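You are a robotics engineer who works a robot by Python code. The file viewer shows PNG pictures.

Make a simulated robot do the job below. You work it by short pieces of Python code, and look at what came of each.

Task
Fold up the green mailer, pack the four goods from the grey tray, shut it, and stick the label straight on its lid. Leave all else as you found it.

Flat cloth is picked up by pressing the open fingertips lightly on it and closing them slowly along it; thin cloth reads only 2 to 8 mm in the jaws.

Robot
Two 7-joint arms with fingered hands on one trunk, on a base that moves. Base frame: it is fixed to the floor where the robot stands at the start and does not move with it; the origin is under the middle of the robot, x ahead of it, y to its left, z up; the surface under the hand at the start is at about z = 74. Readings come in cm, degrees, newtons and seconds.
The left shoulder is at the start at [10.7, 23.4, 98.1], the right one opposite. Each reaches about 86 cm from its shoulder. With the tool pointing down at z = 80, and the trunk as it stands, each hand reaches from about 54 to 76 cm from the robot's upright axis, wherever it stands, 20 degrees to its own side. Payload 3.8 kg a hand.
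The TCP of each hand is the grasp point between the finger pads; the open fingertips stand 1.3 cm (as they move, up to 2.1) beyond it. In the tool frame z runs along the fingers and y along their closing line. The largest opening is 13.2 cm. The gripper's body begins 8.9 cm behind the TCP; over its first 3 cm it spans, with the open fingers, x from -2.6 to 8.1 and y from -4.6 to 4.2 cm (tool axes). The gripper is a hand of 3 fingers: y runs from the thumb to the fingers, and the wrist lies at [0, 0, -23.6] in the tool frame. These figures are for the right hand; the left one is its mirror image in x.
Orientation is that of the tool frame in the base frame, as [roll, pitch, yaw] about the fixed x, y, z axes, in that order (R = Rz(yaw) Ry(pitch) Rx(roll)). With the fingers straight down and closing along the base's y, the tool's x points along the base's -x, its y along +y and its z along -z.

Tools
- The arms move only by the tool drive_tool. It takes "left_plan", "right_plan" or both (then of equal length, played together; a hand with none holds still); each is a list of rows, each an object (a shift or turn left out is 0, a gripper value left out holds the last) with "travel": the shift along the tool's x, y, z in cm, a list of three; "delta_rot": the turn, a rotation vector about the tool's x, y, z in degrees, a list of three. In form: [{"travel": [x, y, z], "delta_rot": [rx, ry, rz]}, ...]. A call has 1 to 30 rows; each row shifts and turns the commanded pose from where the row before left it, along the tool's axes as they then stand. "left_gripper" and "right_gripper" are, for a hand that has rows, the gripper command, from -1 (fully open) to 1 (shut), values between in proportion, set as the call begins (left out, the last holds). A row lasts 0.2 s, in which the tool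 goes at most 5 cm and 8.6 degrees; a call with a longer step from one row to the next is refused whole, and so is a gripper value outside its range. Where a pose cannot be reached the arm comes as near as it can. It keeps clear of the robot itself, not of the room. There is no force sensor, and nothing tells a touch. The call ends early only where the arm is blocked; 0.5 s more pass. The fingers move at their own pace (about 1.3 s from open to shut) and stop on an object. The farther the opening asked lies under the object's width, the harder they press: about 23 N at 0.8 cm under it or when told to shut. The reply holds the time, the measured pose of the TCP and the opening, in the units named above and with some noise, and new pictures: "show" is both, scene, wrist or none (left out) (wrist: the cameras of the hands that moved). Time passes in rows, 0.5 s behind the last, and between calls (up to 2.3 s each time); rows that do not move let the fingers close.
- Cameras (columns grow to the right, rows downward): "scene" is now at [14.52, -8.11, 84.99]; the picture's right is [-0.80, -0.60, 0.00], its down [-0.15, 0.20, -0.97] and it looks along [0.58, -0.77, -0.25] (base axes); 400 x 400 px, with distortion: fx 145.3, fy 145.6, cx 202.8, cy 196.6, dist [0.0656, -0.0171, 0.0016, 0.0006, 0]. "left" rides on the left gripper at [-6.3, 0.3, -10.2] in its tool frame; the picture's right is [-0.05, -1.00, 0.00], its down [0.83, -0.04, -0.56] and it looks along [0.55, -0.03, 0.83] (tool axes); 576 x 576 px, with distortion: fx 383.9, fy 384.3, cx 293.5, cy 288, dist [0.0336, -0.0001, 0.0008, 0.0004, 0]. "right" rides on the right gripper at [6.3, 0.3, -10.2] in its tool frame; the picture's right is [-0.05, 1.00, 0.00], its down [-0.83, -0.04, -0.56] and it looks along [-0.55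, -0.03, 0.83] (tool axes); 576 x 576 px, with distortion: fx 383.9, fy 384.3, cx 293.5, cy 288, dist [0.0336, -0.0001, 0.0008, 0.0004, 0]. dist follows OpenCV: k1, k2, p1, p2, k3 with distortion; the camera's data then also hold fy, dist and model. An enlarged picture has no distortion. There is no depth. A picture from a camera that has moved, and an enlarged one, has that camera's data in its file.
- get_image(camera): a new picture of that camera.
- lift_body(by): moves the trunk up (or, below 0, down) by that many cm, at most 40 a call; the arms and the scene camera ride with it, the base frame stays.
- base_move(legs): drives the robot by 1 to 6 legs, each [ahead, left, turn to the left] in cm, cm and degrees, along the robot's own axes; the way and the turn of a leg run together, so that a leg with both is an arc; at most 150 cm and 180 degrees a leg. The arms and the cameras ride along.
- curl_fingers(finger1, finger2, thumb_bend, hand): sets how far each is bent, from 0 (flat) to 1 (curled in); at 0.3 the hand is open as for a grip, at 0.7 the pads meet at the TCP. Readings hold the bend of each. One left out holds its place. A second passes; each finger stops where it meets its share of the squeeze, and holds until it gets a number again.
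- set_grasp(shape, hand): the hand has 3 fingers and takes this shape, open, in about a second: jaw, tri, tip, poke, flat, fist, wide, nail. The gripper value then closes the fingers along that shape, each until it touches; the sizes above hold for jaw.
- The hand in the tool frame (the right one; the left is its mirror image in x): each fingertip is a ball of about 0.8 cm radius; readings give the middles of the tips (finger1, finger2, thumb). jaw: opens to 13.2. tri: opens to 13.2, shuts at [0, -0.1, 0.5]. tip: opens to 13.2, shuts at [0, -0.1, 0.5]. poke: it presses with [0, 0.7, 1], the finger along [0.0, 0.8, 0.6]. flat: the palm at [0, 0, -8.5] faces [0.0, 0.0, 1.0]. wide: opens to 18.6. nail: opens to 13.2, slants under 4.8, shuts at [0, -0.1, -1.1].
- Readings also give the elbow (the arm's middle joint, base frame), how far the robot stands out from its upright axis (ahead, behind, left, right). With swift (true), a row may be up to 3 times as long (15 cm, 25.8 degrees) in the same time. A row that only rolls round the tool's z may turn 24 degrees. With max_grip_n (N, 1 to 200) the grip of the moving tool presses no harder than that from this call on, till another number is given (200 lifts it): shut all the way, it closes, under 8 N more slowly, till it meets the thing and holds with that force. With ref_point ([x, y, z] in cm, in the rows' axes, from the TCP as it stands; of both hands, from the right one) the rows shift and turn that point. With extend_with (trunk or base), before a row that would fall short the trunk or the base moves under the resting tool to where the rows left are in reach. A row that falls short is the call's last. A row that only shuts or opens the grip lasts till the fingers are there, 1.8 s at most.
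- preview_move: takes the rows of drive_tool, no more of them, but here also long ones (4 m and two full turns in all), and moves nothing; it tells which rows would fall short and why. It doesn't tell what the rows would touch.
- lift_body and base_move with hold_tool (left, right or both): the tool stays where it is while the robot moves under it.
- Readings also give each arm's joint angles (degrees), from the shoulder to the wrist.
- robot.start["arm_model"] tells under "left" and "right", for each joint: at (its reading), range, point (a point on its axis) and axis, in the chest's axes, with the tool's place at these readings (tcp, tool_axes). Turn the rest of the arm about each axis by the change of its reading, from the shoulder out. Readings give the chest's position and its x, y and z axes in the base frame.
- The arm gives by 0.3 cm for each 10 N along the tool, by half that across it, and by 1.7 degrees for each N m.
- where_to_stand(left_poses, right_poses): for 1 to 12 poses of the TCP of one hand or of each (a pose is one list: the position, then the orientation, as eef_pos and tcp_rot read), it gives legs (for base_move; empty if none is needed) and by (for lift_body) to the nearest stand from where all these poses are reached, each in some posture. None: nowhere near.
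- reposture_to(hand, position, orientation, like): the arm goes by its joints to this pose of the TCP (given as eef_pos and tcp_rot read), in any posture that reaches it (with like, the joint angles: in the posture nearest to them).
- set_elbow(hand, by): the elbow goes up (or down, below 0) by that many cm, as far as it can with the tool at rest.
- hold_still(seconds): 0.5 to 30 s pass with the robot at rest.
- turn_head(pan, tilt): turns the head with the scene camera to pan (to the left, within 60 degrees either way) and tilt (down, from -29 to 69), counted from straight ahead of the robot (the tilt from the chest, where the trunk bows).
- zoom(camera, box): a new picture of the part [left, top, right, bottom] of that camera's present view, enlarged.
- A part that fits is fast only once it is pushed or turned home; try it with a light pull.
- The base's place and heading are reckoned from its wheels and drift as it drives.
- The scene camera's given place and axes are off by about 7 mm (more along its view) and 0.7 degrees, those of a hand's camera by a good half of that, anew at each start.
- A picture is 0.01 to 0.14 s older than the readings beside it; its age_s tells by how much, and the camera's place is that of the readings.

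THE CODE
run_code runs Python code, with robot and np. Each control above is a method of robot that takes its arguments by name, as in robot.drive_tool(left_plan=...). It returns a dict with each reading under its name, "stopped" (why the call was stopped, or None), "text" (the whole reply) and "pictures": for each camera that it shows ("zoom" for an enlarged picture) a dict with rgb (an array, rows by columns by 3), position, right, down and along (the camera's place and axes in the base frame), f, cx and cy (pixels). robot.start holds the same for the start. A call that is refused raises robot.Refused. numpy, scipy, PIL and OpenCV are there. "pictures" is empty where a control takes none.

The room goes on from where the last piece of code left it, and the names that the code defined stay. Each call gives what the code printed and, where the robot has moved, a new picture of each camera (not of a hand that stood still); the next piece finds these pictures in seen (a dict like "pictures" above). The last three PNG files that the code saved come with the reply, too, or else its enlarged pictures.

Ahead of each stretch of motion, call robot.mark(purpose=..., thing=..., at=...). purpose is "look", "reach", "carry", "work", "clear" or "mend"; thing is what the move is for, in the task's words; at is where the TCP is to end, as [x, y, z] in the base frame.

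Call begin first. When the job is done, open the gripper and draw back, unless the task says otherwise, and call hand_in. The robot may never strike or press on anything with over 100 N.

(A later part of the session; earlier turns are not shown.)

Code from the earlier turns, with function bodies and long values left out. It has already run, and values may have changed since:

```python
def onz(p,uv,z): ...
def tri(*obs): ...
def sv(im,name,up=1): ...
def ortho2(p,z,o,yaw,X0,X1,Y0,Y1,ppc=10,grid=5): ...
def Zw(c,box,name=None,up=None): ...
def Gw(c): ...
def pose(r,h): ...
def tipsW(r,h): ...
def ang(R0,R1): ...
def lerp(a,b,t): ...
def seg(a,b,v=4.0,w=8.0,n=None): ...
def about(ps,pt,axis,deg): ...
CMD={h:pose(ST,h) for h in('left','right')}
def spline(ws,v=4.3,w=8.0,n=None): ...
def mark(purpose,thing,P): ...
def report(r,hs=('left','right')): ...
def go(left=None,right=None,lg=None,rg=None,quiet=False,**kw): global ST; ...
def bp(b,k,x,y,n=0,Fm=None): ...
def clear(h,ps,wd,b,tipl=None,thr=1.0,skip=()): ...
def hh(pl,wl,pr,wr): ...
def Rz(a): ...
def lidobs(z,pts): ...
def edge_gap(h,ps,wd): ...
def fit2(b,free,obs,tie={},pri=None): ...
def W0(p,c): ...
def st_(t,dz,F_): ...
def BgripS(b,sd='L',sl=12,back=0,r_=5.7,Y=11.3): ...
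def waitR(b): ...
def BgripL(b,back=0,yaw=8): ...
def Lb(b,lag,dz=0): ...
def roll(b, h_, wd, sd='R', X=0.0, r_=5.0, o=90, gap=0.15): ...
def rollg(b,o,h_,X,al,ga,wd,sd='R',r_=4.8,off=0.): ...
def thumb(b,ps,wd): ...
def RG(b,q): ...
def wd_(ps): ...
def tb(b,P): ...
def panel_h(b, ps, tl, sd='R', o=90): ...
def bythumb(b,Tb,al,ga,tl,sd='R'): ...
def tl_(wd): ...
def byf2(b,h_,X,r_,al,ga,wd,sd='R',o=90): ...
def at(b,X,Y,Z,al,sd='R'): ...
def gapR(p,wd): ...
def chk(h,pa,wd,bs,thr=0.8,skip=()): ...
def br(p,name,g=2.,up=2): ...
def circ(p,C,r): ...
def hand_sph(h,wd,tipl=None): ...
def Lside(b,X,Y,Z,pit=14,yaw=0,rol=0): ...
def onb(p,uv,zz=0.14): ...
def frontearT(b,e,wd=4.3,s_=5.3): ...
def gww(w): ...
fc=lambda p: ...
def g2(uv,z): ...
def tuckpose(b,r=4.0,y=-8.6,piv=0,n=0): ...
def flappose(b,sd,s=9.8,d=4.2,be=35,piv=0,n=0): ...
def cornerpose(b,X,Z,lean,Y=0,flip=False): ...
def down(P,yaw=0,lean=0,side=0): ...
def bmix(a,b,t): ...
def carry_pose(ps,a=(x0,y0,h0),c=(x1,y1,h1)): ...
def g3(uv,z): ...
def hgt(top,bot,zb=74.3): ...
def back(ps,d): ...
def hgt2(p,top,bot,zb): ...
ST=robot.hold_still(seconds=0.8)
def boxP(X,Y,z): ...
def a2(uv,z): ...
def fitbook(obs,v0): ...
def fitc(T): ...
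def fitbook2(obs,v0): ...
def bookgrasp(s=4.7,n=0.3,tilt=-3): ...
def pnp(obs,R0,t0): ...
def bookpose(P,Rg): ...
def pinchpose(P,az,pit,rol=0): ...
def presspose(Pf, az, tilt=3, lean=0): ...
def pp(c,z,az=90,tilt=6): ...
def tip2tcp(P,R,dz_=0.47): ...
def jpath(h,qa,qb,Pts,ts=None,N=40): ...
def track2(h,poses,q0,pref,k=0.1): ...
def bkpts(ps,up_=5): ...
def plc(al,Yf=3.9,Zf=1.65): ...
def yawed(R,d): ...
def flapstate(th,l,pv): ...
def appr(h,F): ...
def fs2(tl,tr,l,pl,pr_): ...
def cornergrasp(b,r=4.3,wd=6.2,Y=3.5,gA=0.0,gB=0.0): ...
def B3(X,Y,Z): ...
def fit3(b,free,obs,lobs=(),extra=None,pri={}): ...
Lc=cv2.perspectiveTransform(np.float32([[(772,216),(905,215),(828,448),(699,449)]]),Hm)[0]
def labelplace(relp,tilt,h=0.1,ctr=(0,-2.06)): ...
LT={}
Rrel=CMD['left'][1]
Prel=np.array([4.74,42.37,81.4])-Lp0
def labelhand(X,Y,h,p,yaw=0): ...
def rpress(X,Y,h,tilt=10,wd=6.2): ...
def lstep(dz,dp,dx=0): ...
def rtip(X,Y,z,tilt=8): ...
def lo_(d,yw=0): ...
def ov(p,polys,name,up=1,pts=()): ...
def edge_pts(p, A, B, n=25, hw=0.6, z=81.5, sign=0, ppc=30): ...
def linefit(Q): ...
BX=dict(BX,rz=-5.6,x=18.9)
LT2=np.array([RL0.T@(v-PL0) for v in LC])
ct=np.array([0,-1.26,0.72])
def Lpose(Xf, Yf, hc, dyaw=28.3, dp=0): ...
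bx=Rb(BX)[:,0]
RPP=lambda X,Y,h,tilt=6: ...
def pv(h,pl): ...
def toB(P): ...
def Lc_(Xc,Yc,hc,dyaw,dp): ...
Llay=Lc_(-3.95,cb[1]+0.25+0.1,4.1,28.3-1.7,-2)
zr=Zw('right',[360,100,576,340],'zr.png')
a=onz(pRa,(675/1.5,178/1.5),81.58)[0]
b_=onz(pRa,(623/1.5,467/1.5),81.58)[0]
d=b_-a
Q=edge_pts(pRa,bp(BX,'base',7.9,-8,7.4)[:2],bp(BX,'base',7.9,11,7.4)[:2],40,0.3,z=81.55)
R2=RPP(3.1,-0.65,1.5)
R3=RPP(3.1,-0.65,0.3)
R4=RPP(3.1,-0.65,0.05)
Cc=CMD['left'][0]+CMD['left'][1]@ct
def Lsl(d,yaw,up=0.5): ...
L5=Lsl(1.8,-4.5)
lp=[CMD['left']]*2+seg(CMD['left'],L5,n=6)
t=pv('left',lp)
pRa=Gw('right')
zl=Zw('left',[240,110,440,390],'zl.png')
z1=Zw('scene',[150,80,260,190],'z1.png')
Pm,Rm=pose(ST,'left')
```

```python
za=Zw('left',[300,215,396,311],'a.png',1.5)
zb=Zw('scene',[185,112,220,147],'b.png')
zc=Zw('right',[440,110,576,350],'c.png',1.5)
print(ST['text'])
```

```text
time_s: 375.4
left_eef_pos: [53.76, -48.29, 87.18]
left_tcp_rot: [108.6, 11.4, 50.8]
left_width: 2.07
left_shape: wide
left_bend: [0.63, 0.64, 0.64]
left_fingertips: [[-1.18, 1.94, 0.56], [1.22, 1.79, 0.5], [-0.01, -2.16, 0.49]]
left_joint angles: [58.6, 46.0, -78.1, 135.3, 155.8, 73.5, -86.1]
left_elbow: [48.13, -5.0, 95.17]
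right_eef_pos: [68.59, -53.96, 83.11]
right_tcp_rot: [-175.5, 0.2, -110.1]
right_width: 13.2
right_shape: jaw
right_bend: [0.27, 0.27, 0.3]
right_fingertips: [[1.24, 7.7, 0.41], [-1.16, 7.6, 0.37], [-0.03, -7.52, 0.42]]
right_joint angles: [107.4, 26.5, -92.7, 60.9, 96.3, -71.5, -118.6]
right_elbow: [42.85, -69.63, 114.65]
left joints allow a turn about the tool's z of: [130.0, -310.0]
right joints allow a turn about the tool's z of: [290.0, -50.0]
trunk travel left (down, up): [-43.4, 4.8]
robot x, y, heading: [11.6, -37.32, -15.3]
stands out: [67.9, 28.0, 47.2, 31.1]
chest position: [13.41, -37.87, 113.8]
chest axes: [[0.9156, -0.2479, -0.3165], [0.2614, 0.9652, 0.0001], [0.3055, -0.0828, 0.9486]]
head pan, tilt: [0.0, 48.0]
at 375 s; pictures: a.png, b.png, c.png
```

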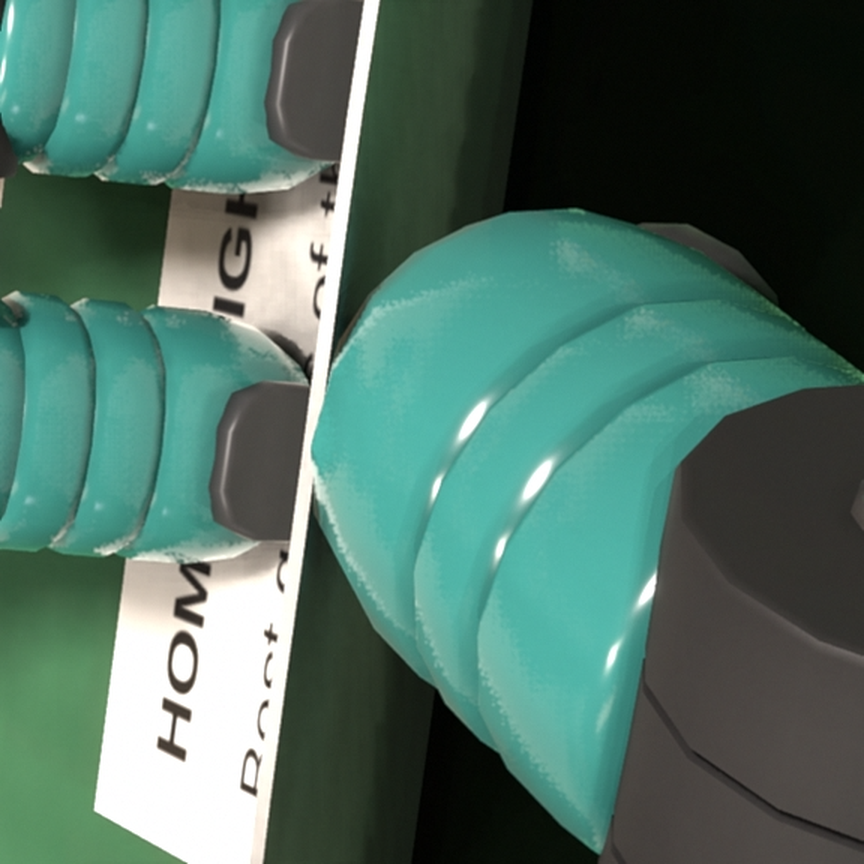

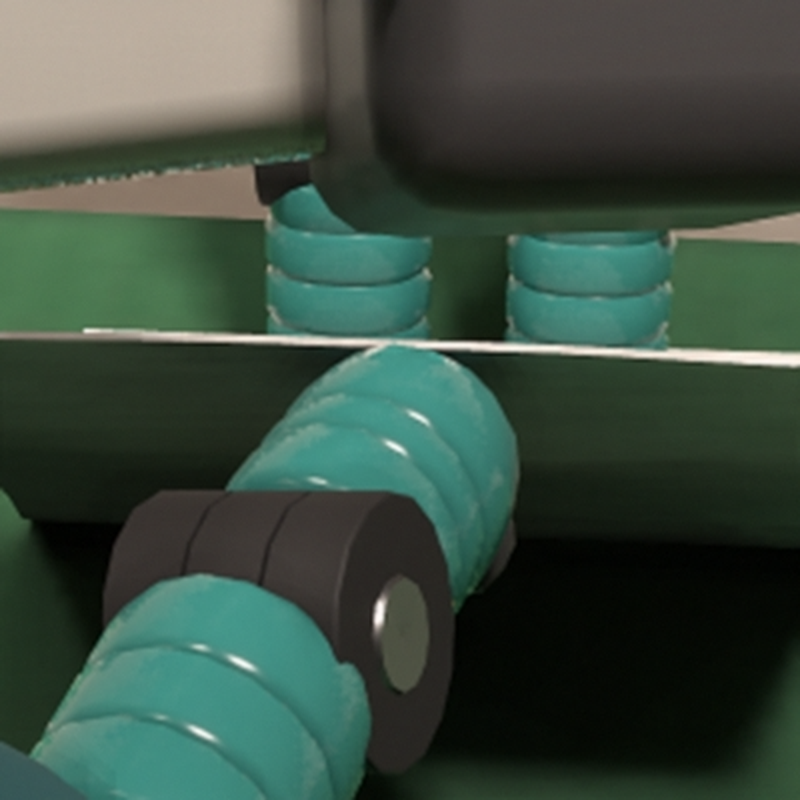

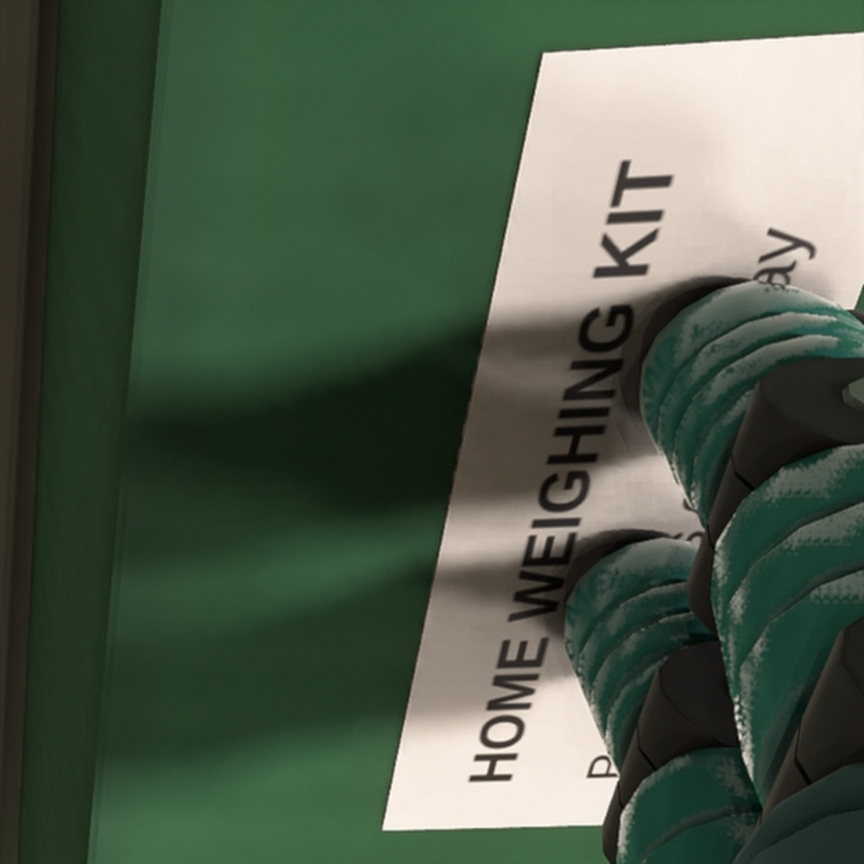

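```python
print('LT',LT); print('Prel',Prel); print('Rrel',Rrel); print('Lc',Lc)
Pm,Rm=pose(ST,'left')
nr_,r1=tri((zl,(314,68)),(z1,(546/2,343/2)));nl_,r2=tri((zl,(250,548)),(z1,(214/2,332/2)))
hr_,r3=tri((zl,(340,133)),(z1,(523/2,402/2)))
print(r1,r2,r3)
for n,v in(('nr',nr_),('nl',nl_),('hr',hr_)): print(n,np.round(Rm.T@(v-Pm),2),toB(v))
print(np.linalg.norm(nr_-nl_),np.linalg.norm(nr_-hr_))
print('old',LT2)
ov(za,[],'a.png',1.5,tipsW(ST,'left'))
```

```text
LT {'fr': array([ 4.13, 38.64, 81.56]), 'fl': array([ 4.22, 46.18, 81.59]), 'br': array([15.62, 38.55, 81.6 ]), 'bl': array([15.68, 46.17, 81.63])}
Prel [-0.33  0.17 -0.1 ]
Rrel [[ 0.42  0.06  0.91]
 [ 0.91 -0.03 -0.42]
 [-0.    1.   -0.06]]
Lc [[ 5.76  1.83]
 [ 5.78 -5.91]
 [-5.84 -5.92]
 [-5.83  1.76]]
[0.12 0.12] [0.06 0.06] [0.11 0.11]
nr [-3.59 -1.46  1.5 ] [-5.91 -4.65 11.91]
nl [ 2.62 -0.94 -2.  ] [-6.83  2.43 12.27]
hr [-0.87 -3.2   7.62] [-0.31 -4.48  7.85]
7.148232174192141 6.9199798960706564
old [[-3.68 -1.74  1.19]
 [ 3.67 -0.88 -1.05]
 [ 6.78 -1.79  9.59]
 [-0.46 -2.61 11.87]]
at 375 s; pictures: a.png
```

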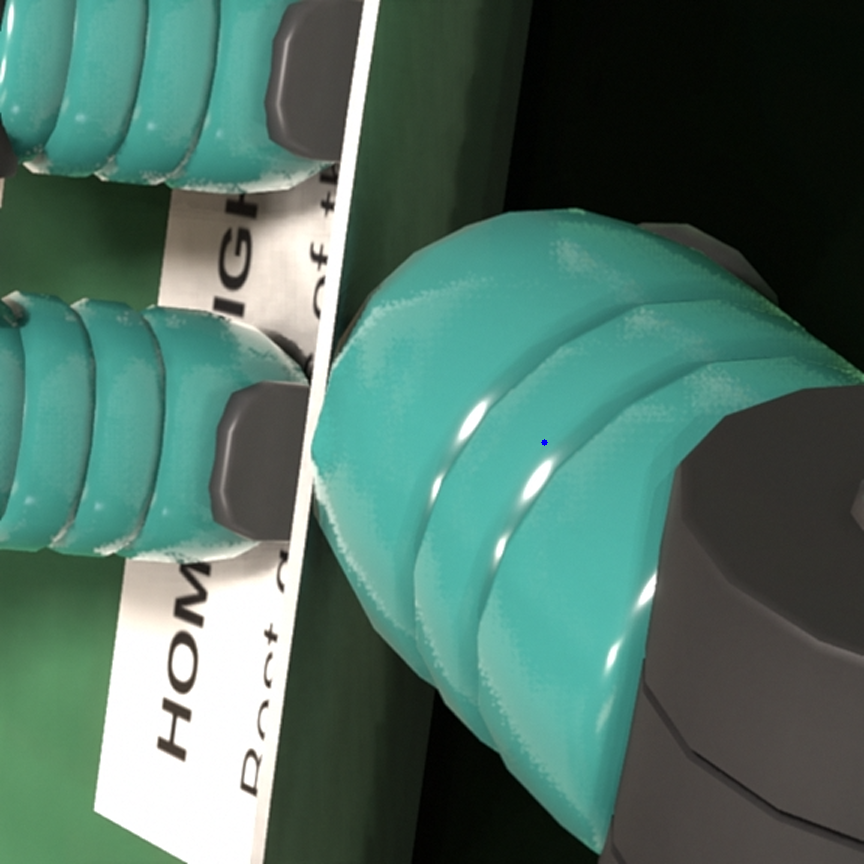

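```python
tb_=np.array([0,-1.95,0.49])
L6=Lsl(0.9,-4.5)
def rollp(ps,deg):
    c=ps[0]+ps[1]@tb_;R=ps[1]@Rz(deg);return (c-R@tb_,R)
lp=[rollp(lerp(CMD['left'],L6,min(1,(i+1)/2)),-7*max(0,i)) for i in range(6)]
ext=[rollp(L6,-7*i) for i in range(6,11)]
t=pv('left',lp+ext);print(t);assert t.startswith('every')
for p in (lp[0],lp[-1],ext[-1]): print(p[0],clear('left',p,2.1,BX,thr=2),hh(p,8,CMD['right'],13.2))
mark('mend','label: peel the thumb off it by rolling',lp[-1][0])
r=robot.curl_fingers(finger1=0.47,finger2=0.47,hand='left');ST=r;print(r['left_fingertips'],r['left_bend'])
go(left=lp)
print(ST['left_fingertips'],ST['right_fingertips']);report(ST,{'right':0})
pRa=Gw('right');sv(ortho2(pRa,81.55,(BX['x'],BX['y']),BX['rz'],0,10,-13,13,30,5),'o.png')
zl=Zw('left',[200,110,480,390],'zl.png')
z1=Zw('scene',[150,80,260,190],'z1.png')
```

```text
every row is in reach
[13.41 -0.85 87.62] {'head': (1.5, 'wrist')} (6.8, 'f1dist', 'f2prox')
[14.18  0.08 86.84] {} (5.7, 'f1dist', 'f2prox')
[14.12  0.68 85.83] {} (5.9, 'f2dist', 'f2mid')
[[-1.16, 4.63, 0.59], [1.23, 4.51, 0.51], [0.01, -1.47, 0.21]] [0.47, 0.47, 0.65]
left tcp [14.33  0.09 86.33] err [ 0.16  0.01 -0.51] aerr [-0.1 -0.4 -0.1] w 4.71 q [ 47  45 -66 133 157  65 -60]
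t 379.0 stopped None chest [-28.53  -1.33 113.83]
[[-1.16, 4.63, 0.59], [1.23, 4.51, 0.51], [0.01, -1.47, 0.21]] [[1.23, 7.25, 0.48], [-1.2, 7.27, 0.49], [-0.03, -7.52, 0.42]]
right tcp [29.19 -2.61 83.27] err [-0.02 -0.13  0.37] aerr [0.4 1.6 0.4] w 13.1 q [ 107   26  -92   61   96  -72 -119]
t 379.0 stopped None chest [-28.53  -1.33 113.83]
at 379 s; pictures: scene, left, o.png, zl.png, z1.png
```

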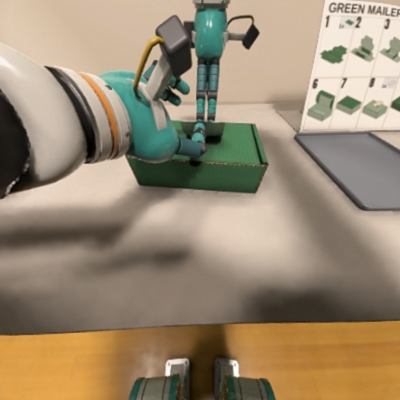

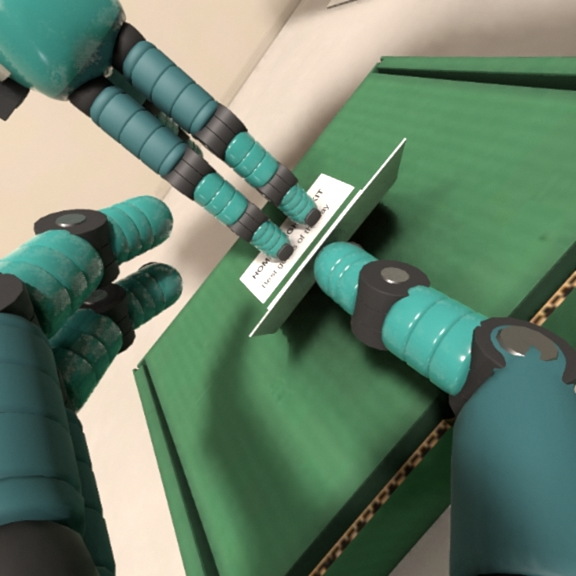

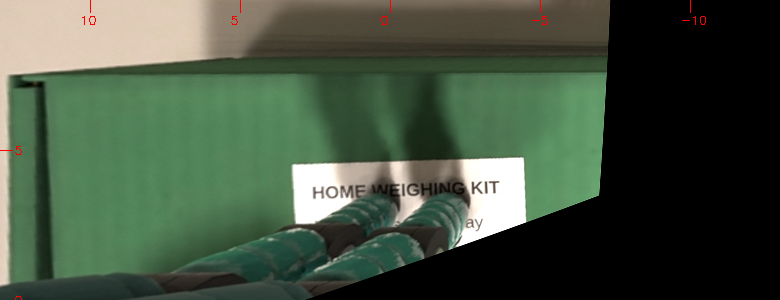

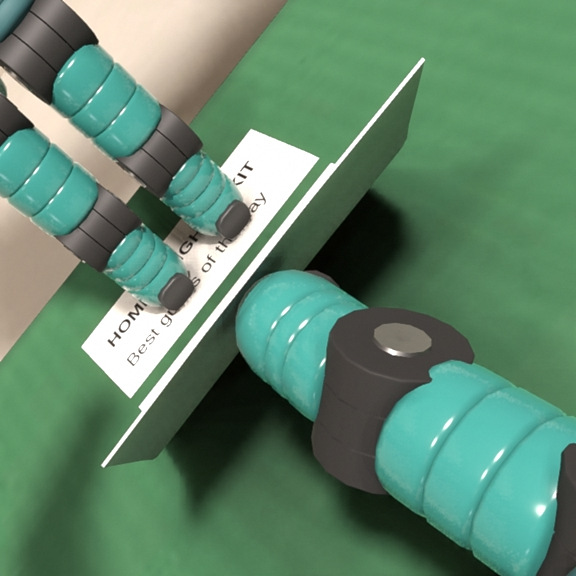

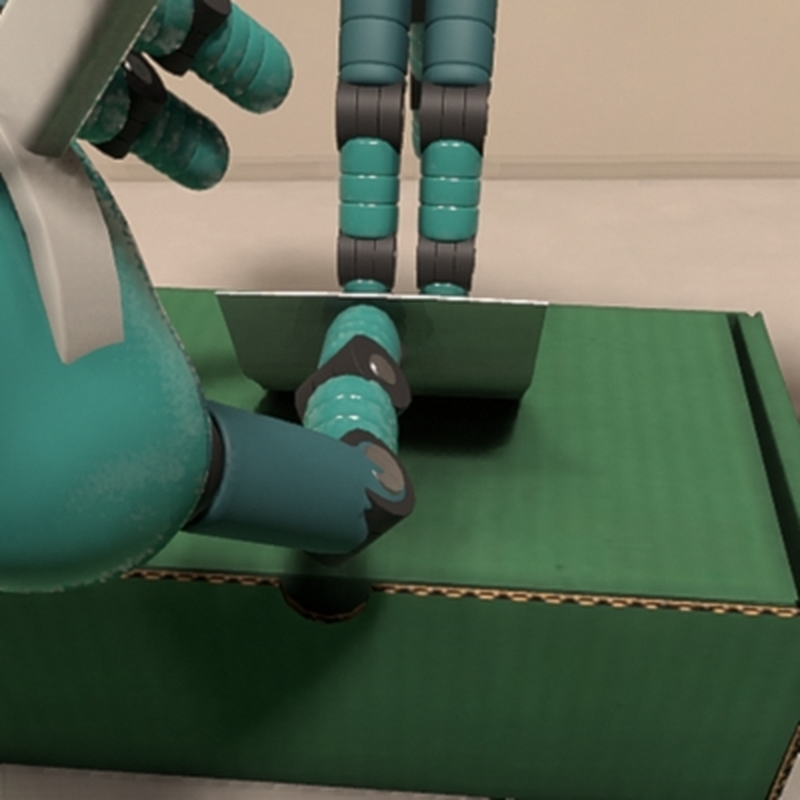

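```python
def measure(p,Xf,Y0=-4.2,Y1=2.7):
    Q=edge_pts(p,bp(BX,'base',Xf,Y0,7.4)[:2],bp(BX,'base',Xf,Y1,7.4)[:2],40,0.5,z=81.56);m,a,s,n=linefit(Q);print('label far edge',toB(np.r_[m,81.55]).round(2),round(a%180-90,2),round(s,3),n)
    Q=edge_pts(p,bp(BX,'base',7.6,-6,7.4)[:2],bp(BX,'base',7.6,10.5,7.4)[:2],50,0.4,z=81.55,sign=1);m,a,s,n=linefit(Q);print('lid back edge',toB(np.r_[m,81.55]).round(2),round(a%180-90,2),round(s,3),n)
    Q=edge_pts(p,bp(BX,'base',7.6,-6,7.4)[:2],bp(BX,'base',7.6,10.5,7.4)[:2],50,0.4,z=81.55,sign=-1);m,a,s,n=linefit(Q);print('lid back edge-',toB(np.r_[m,81.55]).round(2),round(a%180-90,2),round(s,3),n)
measure(pRa,4.65)
za=Zw('left',[280,205,390,315],'a.png',1.5)
zb=Zw('scene',[180,108,230,158],'b.png')
Pm,Rm=pose(ST,'left')
nr_,r1=tri((zl,(424,58)),(z1,(548/2,302/2)));h1_,r2=tri((zl,(407,137)),(z1,(534/2,382/2)));print(toB(nr_),r1,toB(h1_),r2,toB(tipsW(ST,'left')[2]))
```

```text
label far edge [ 4.66 -0.75  7.4 ] -3.79 0.01 40
lid back edge [7.54 2.6  7.4 ] -5.29 0.015 41
lid back edge- [7.68 1.51 7.4 ] -5.97 0.046 40
[-4.85 -4.68 12.4 ] [0.08 0.08] [-2.68 -4.71  9.61] [0.02 0.02] [-5.16 -0.48 11.16]
at 379 s; pictures: a.png, b.png
```

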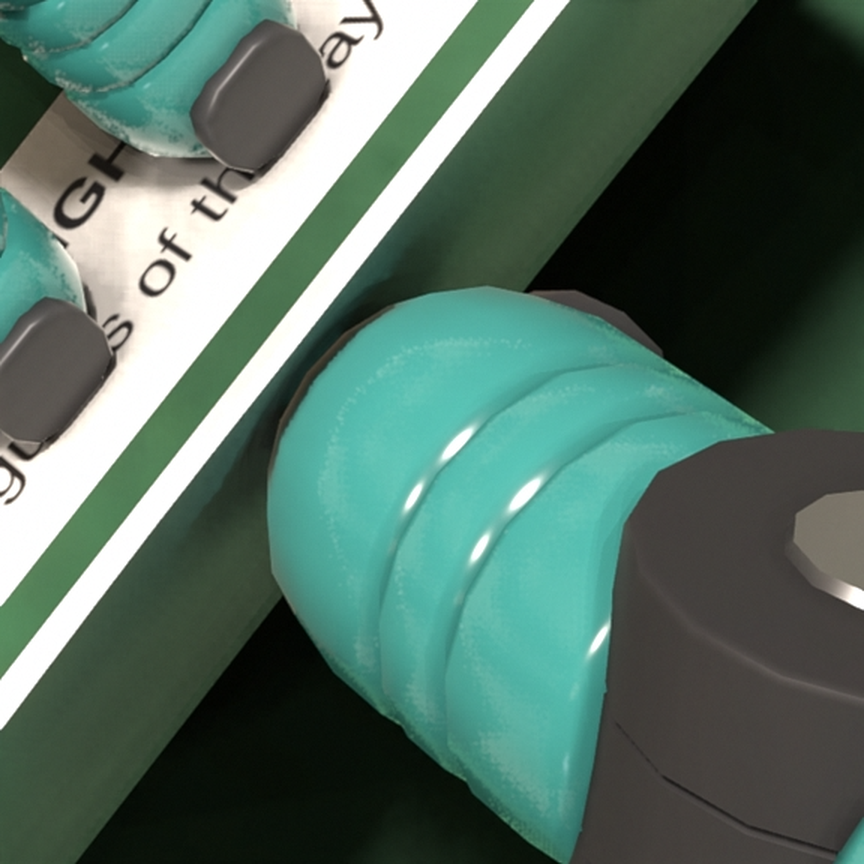

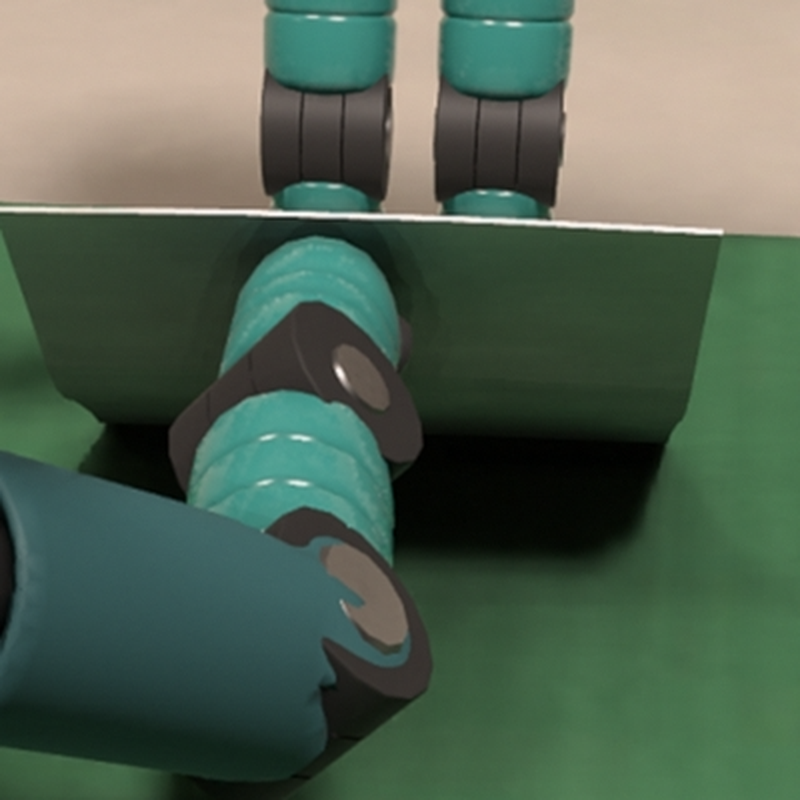

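```python
R5=RPP(3.0,-0.65,0.6)
pf=R5[0]+R5[1]@np.array([0,7.4,0.5])
R6=about(R5,pf,np.array([0,0,1.]),-1.7);R6=(R6[0]+1.0*bx,R6[1])
print(R5[0],R6[0],ang(R5[1],R6[1]))
mark('mend','label: slide it into line',R6[0])
go(right=seg(CMD['right'],R5,n=2)+seg(R5,R6,n=4)+[R6])
pRa=Gw('right');sv(ortho2(pRa,81.55,(BX['x'],BX['y']),BX['rz'],0,10,-13,13,30,5),'o.png')
zl=Zw('left',[200,110,480,390],'zl.png')
measure(pRa,5.3);print([toB(t) for t in tipsW(ST,'right')])
```

```text
[29.11 -2.48 83.45] [30.08 -2.79 83.45] 1.7000000000000004
right tcp [30.12 -2.85 83.44] err [ 0.04 -0.06 -0.01] aerr [0.3 0.6 0.3] w 13.15 q [ 108   26  -92   58   96  -72 -118]
t 380.9 stopped None chest [-28.31  -1.48 113.74]
label far edge [ 5.   -0.99  7.4 ] -7.59 0.16 37
lid back edge [7.59 2.56 7.4 ] -5.29 0.019 40
lid back edge- [7.73 1.33 7.4 ] -5.65 0.034 41
[array([ 4.07, -1.92,  7.94]), array([4.21, 0.45, 8.12]), array([18.89, -1.08,  9.58])]
at 381 s; pictures: scene, right, o.png, zl.png
```

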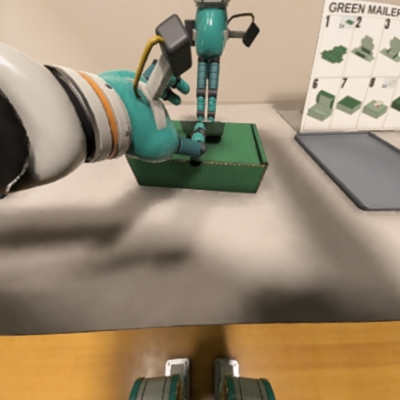

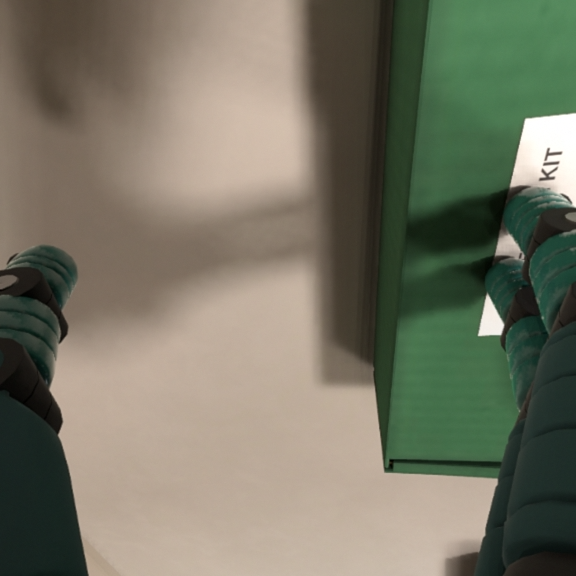

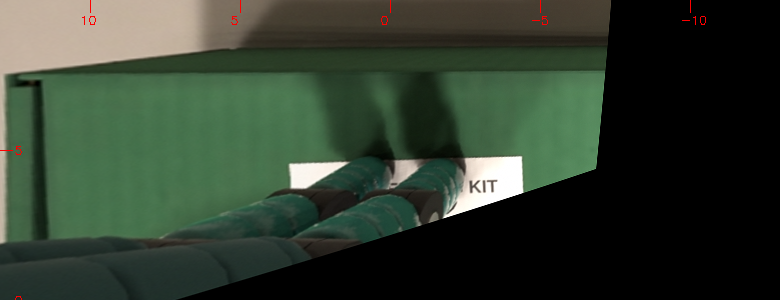

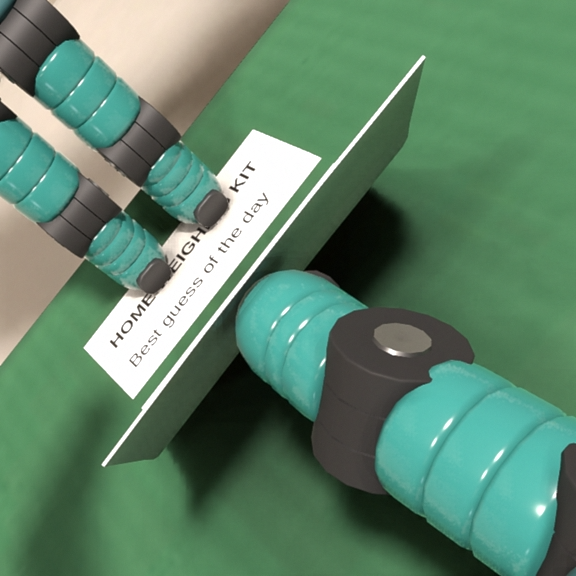

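```python
R7=RPP(2.3,-0.65,0.62);R8=RPP(2.3,-0.65,0.3)
rp=seg(CMD['right'],R7,n=3)+[R8]
Lc0=CMD['left'];pt=Lc0[0]+Lc0[1]@tb_
L7=about(Lc0,pt,np.array([0,0,1.]),-4);L7=(L7[0]-1.6*bx+np.array([0,0,-0.1]),L7[1])
lp=[Lc0]*4+seg(Lc0,L7,n=4)
t=pv('left',lp);print(t,clear('left',L7,3,BX,thr=2));assert t.startswith('every')
mark('clear','label: draw the thumb out from under it',L7[0])
go(left=lp,right=rp)
pRa=Gw('right');sv(ortho2(pRa,81.55,(BX['x'],BX['y']),BX['rz'],0,10,-13,13,30,5),'o.png')
zl=Zw('left',[200,110,480,390],'zl.png')
z1=Zw('scene',[150,80,260,190],'z1.png')
measure(pRa,4.65);print([toB(t) for t in tipsW(ST,'right')],toB(tipsW(ST,'left')[2]))
```

```text
every row is in reach {}
left tcp [12.83  0.25 86.11] err [ 0.16  0.06 -0.63] aerr [ 0.2 -0.5 -0.1] w 4.71 q [ 47  49 -68 135 156  60 -60]
right tcp [28.76 -2.48 83.34] err [ 0.35 -0.07  0.19] aerr [0.5 0.6 0. ] w 13.11 q [ 108   27  -92   63   95  -71 -116]
t 383.5 stopped None chest [-28.28  -1.48 113.74]
label far edge [ 4.68 -0.75  7.4 ] -3.85 0.01 40
lid back edge [7.58 2.51 7.4 ] -5.31 0.016 42
lid back edge- [7.86 2.25 7.4 ] -5.6 0.134 50
[array([ 2.59, -1.82,  7.99]), array([2.72, 0.52, 8.04]), array([17.5 , -0.65,  9.48])] [-6.73 -0.43 10.94]
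at 384 s; pictures: scene, right, left, o.png, zl.png, z1.png
```

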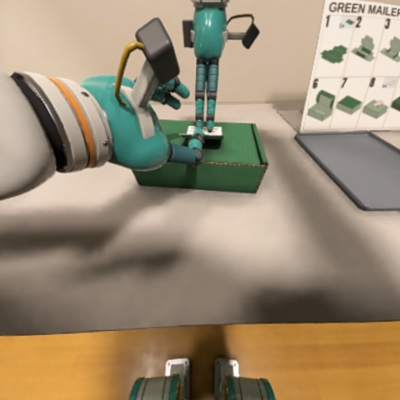

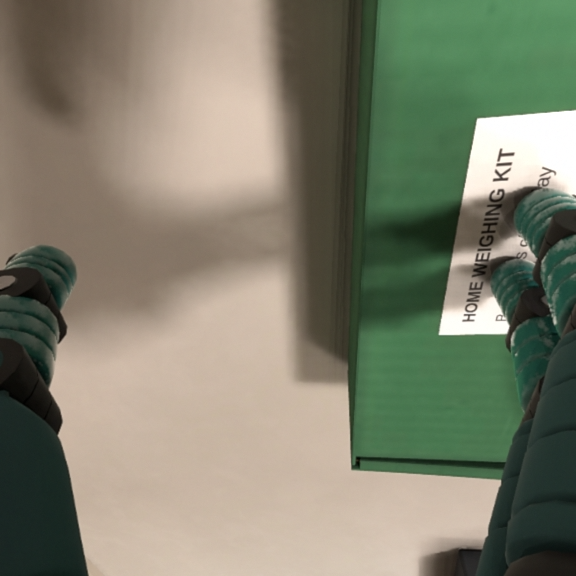

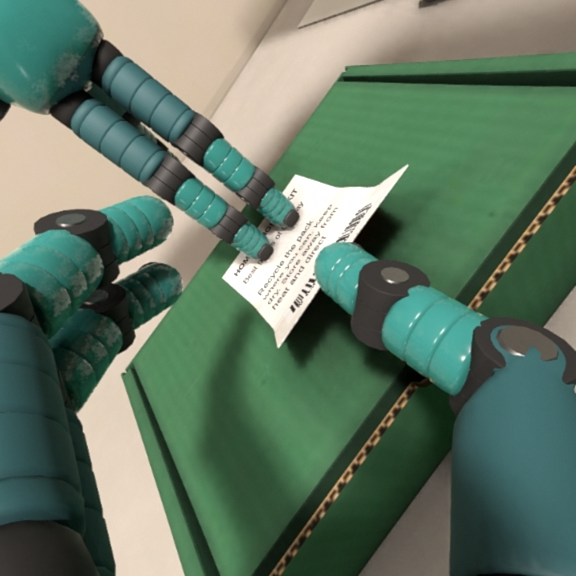

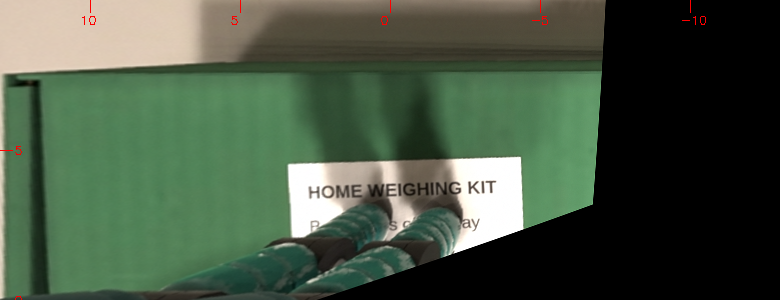

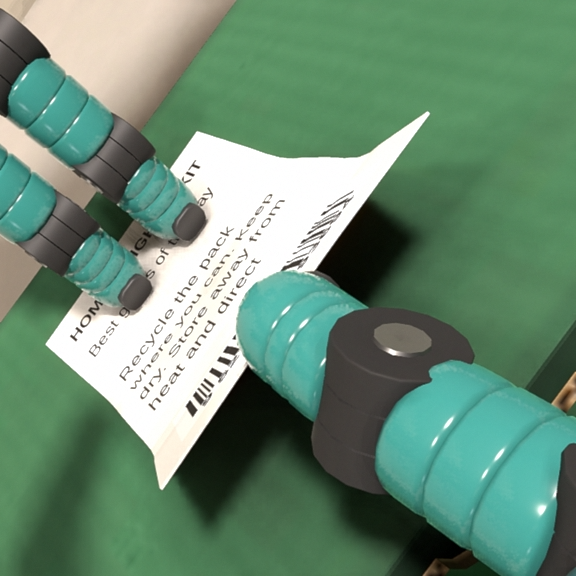

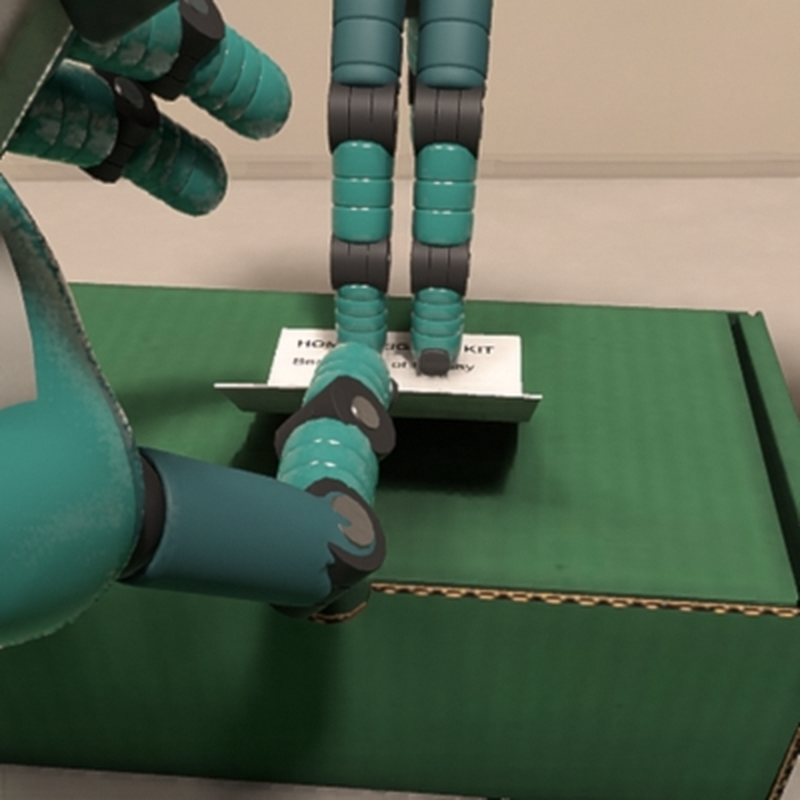

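```python
Lc0=CMD['left'];pt=Lc0[0]+Lc0[1]@tb_
L8=about(Lc0,pt,np.array([0,0,1.]),-5);L8=(L8[0]-1.9*bx+np.array([0,0.6,0.3]),L8[1])
lp=seg(Lc0,L8,n=4)
t=pv('left',lp);print(t,clear('left',L8,3,BX,thr=2));assert t.startswith('every')
mark('clear','label: draw the thumb out from under it',L8[0])
go(left=lp)
pRa=Gw('right');measure(pRa,4.65)
z1=Zw('scene',[150,80,260,190],'z1.png')
```

```text
every row is in reach {}
left tcp [11.07  0.69 86.49] err [ 0.19 -0.22 -0.55] aerr [ 0.2 -0.  -0.1] w 4.71 q [ 46  54 -68 138 157  55 -60]
t 384.9 stopped None chest [-28.29  -1.48 113.74]
label far edge [ 4.56 -0.75  7.4 ] -3.78 0.011 40
lid back edge [7.46 2.53 7.4 ] -5.28 0.012 43
lid back edge- [7.79 3.04 7.4 ] -4.58 0.052 42
at 385 s; pictures: scene, left, z1.png
```

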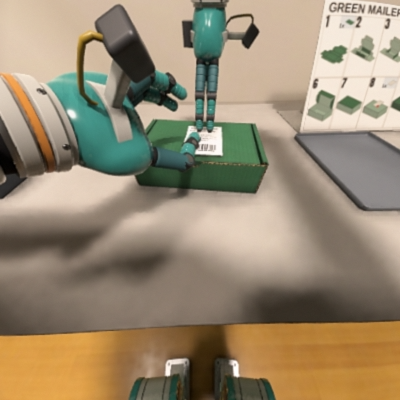

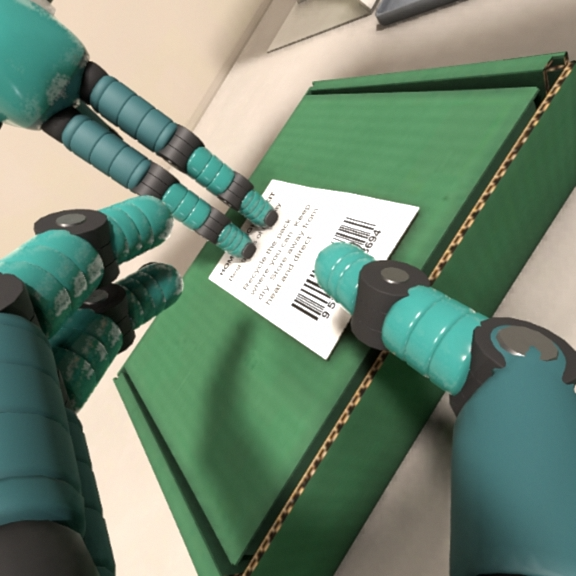

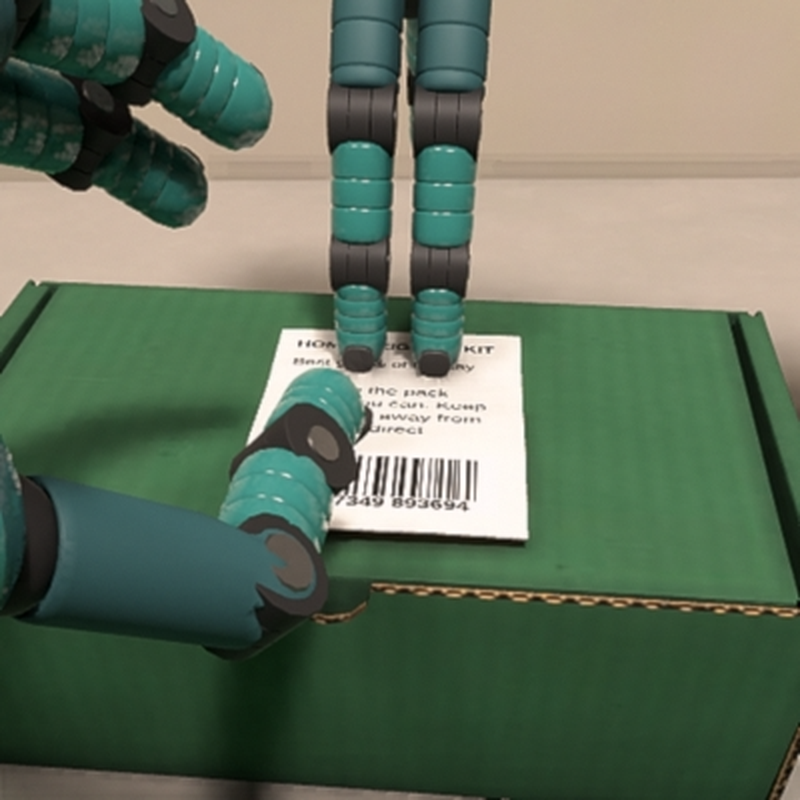

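```python
Lc0=CMD['left']
Lend=(np.array([11.0,21.0,92.0]),Rz(-27)@Lc0[1])
Lm=lerp(Lc0,Lend,0.3);Lm=(Lm[0]+np.array([0,0,0.6]),Lm[1])
lp=spline([Lc0,Lm,Lend],3.2,6)
S0=RPP(1.3,-0.65,0.42,11);S1=RPP(-5.9,-0.6,0.15,11)
rp=[CMD['right']]*2+seg(CMD['right'],S0,n=2)+seg(S0,S1,n=9)+[S1]*2
t=pv('left',lp);print(t,len(lp));assert t.startswith('every')
t=pv('right',rp);print(t);assert t.startswith('every')
lq=lp+[lp[-1]]*(len(rp)-len(lp))
print(min(hh(a,7,b,13.2) for a,b in zip(lq,rp)));chk('left',lp,3,BX,thr=1.0)
mark('work','label: smooth it down on the lid',S1[0])
go(left=lp,right=rp)
print([toB(t) for t in tipsW(ST,'right')])
z1=Zw('scene',[140,90,275,225],'z1.png')
```

```text
every row is in reach 7
every row is in reach
(9.1, 'f1dist', 'f2prox')
left tcp [11.24 21.12 91.71] err [ 0.24  0.12 -0.29] aerr [ 0.1 -0.6  0.1] w 4.71 q [  2  74  -1 120 136 -35 -28]
right tcp [20.59 -1.44 83.92] err [0.47 0.11 0.28] aerr [ 0.1  0.9 -0.1] w 13.11 q [112  34 -98  92  86 -67 -92]
t 388.5 stopped None chest [-28.28  -1.23 113.71]
[array([-5.47, -1.56,  7.95]), array([-5.39,  0.77,  8.02]), array([ 9.22, -0.43, 10.68])]
at 389 s; pictures: scene, right, left, z1.png
```

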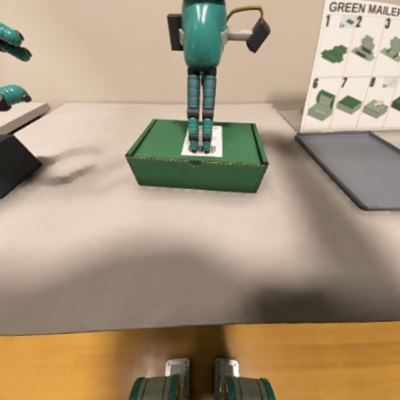

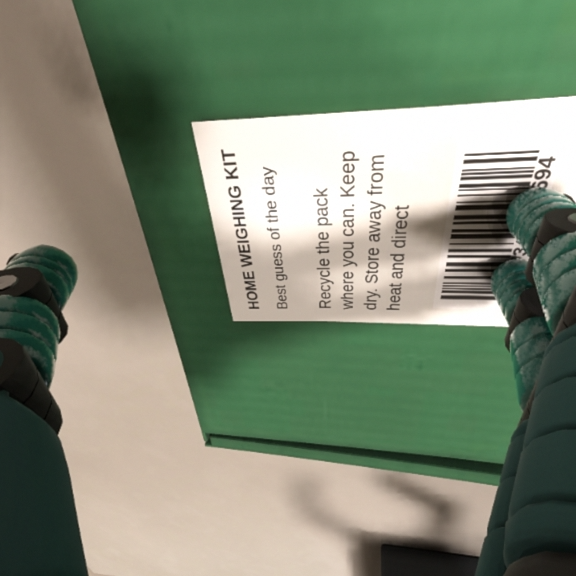

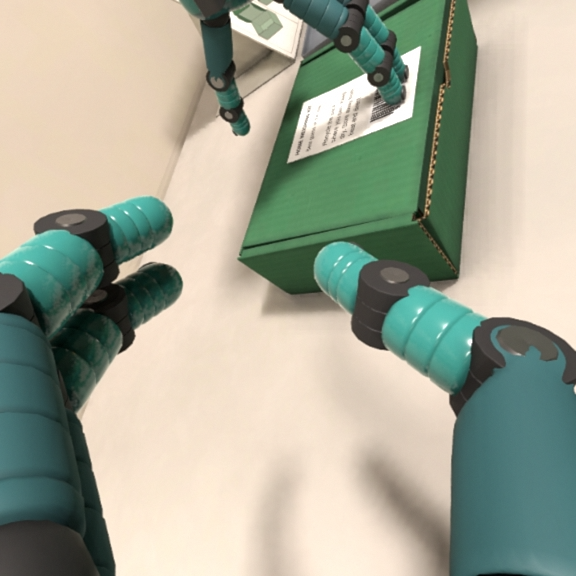

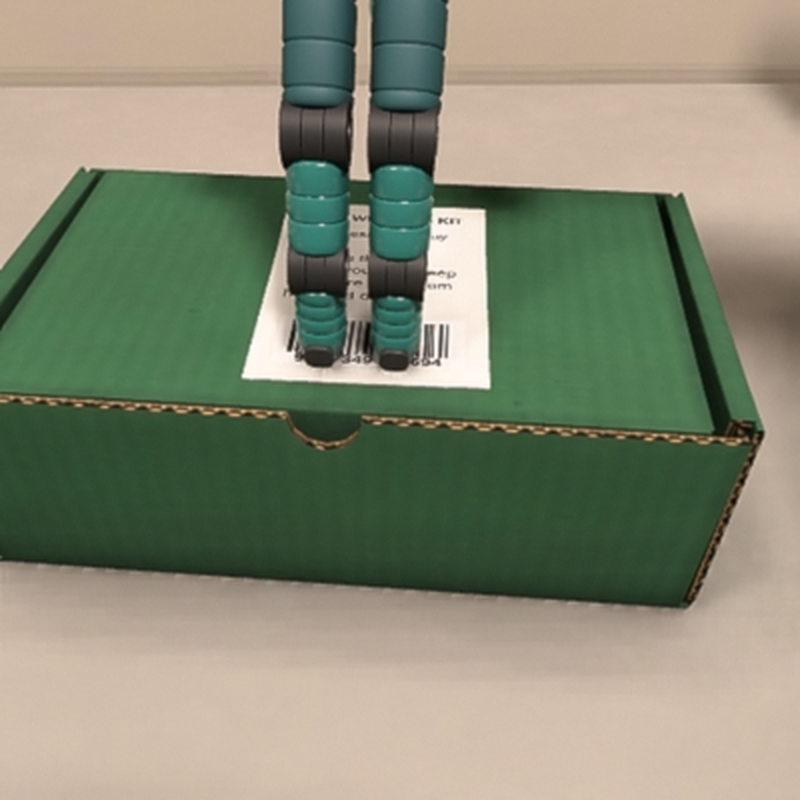

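```python
C=CMD['right']
Rend=(C[0]+np.array([-1.0,-9,12]),C[1])
rp=spline([C,(C[0]+np.array([0,-0.2,2.5]),C[1]),Rend],2.8,6)
t=pv('right',rp);print(t,len(rp));assert t.startswith('every')
mark('clear','label and mailer: hands clear',Rend[0])
go(right=rp)
pRa=Gw('right');pLa=Gw('left')
z1=Zw('scene',[115,80,285,250],'z1.png');z2=Zw('scene',[172,115,232,175],'z2.png')
sv(ortho2(pRa,81.42,(BX['x'],BX['y']),BX['rz'],-10,10,-14,14,30,5),'o.png')
```

```text
every row is in reach 6
right tcp [ 19.51 -10.63  95.3 ] err [ 0.39 -0.09 -0.34] aerr [ 0.1 -0.3  0.1] w 13.14 q [120  55 -93 108  94 -74 -97]
t 390.4 stopped None chest [-28.24  -1.21 113.68]
at 390 s; pictures: scene, right, z1.png, z2.png, o.png
```

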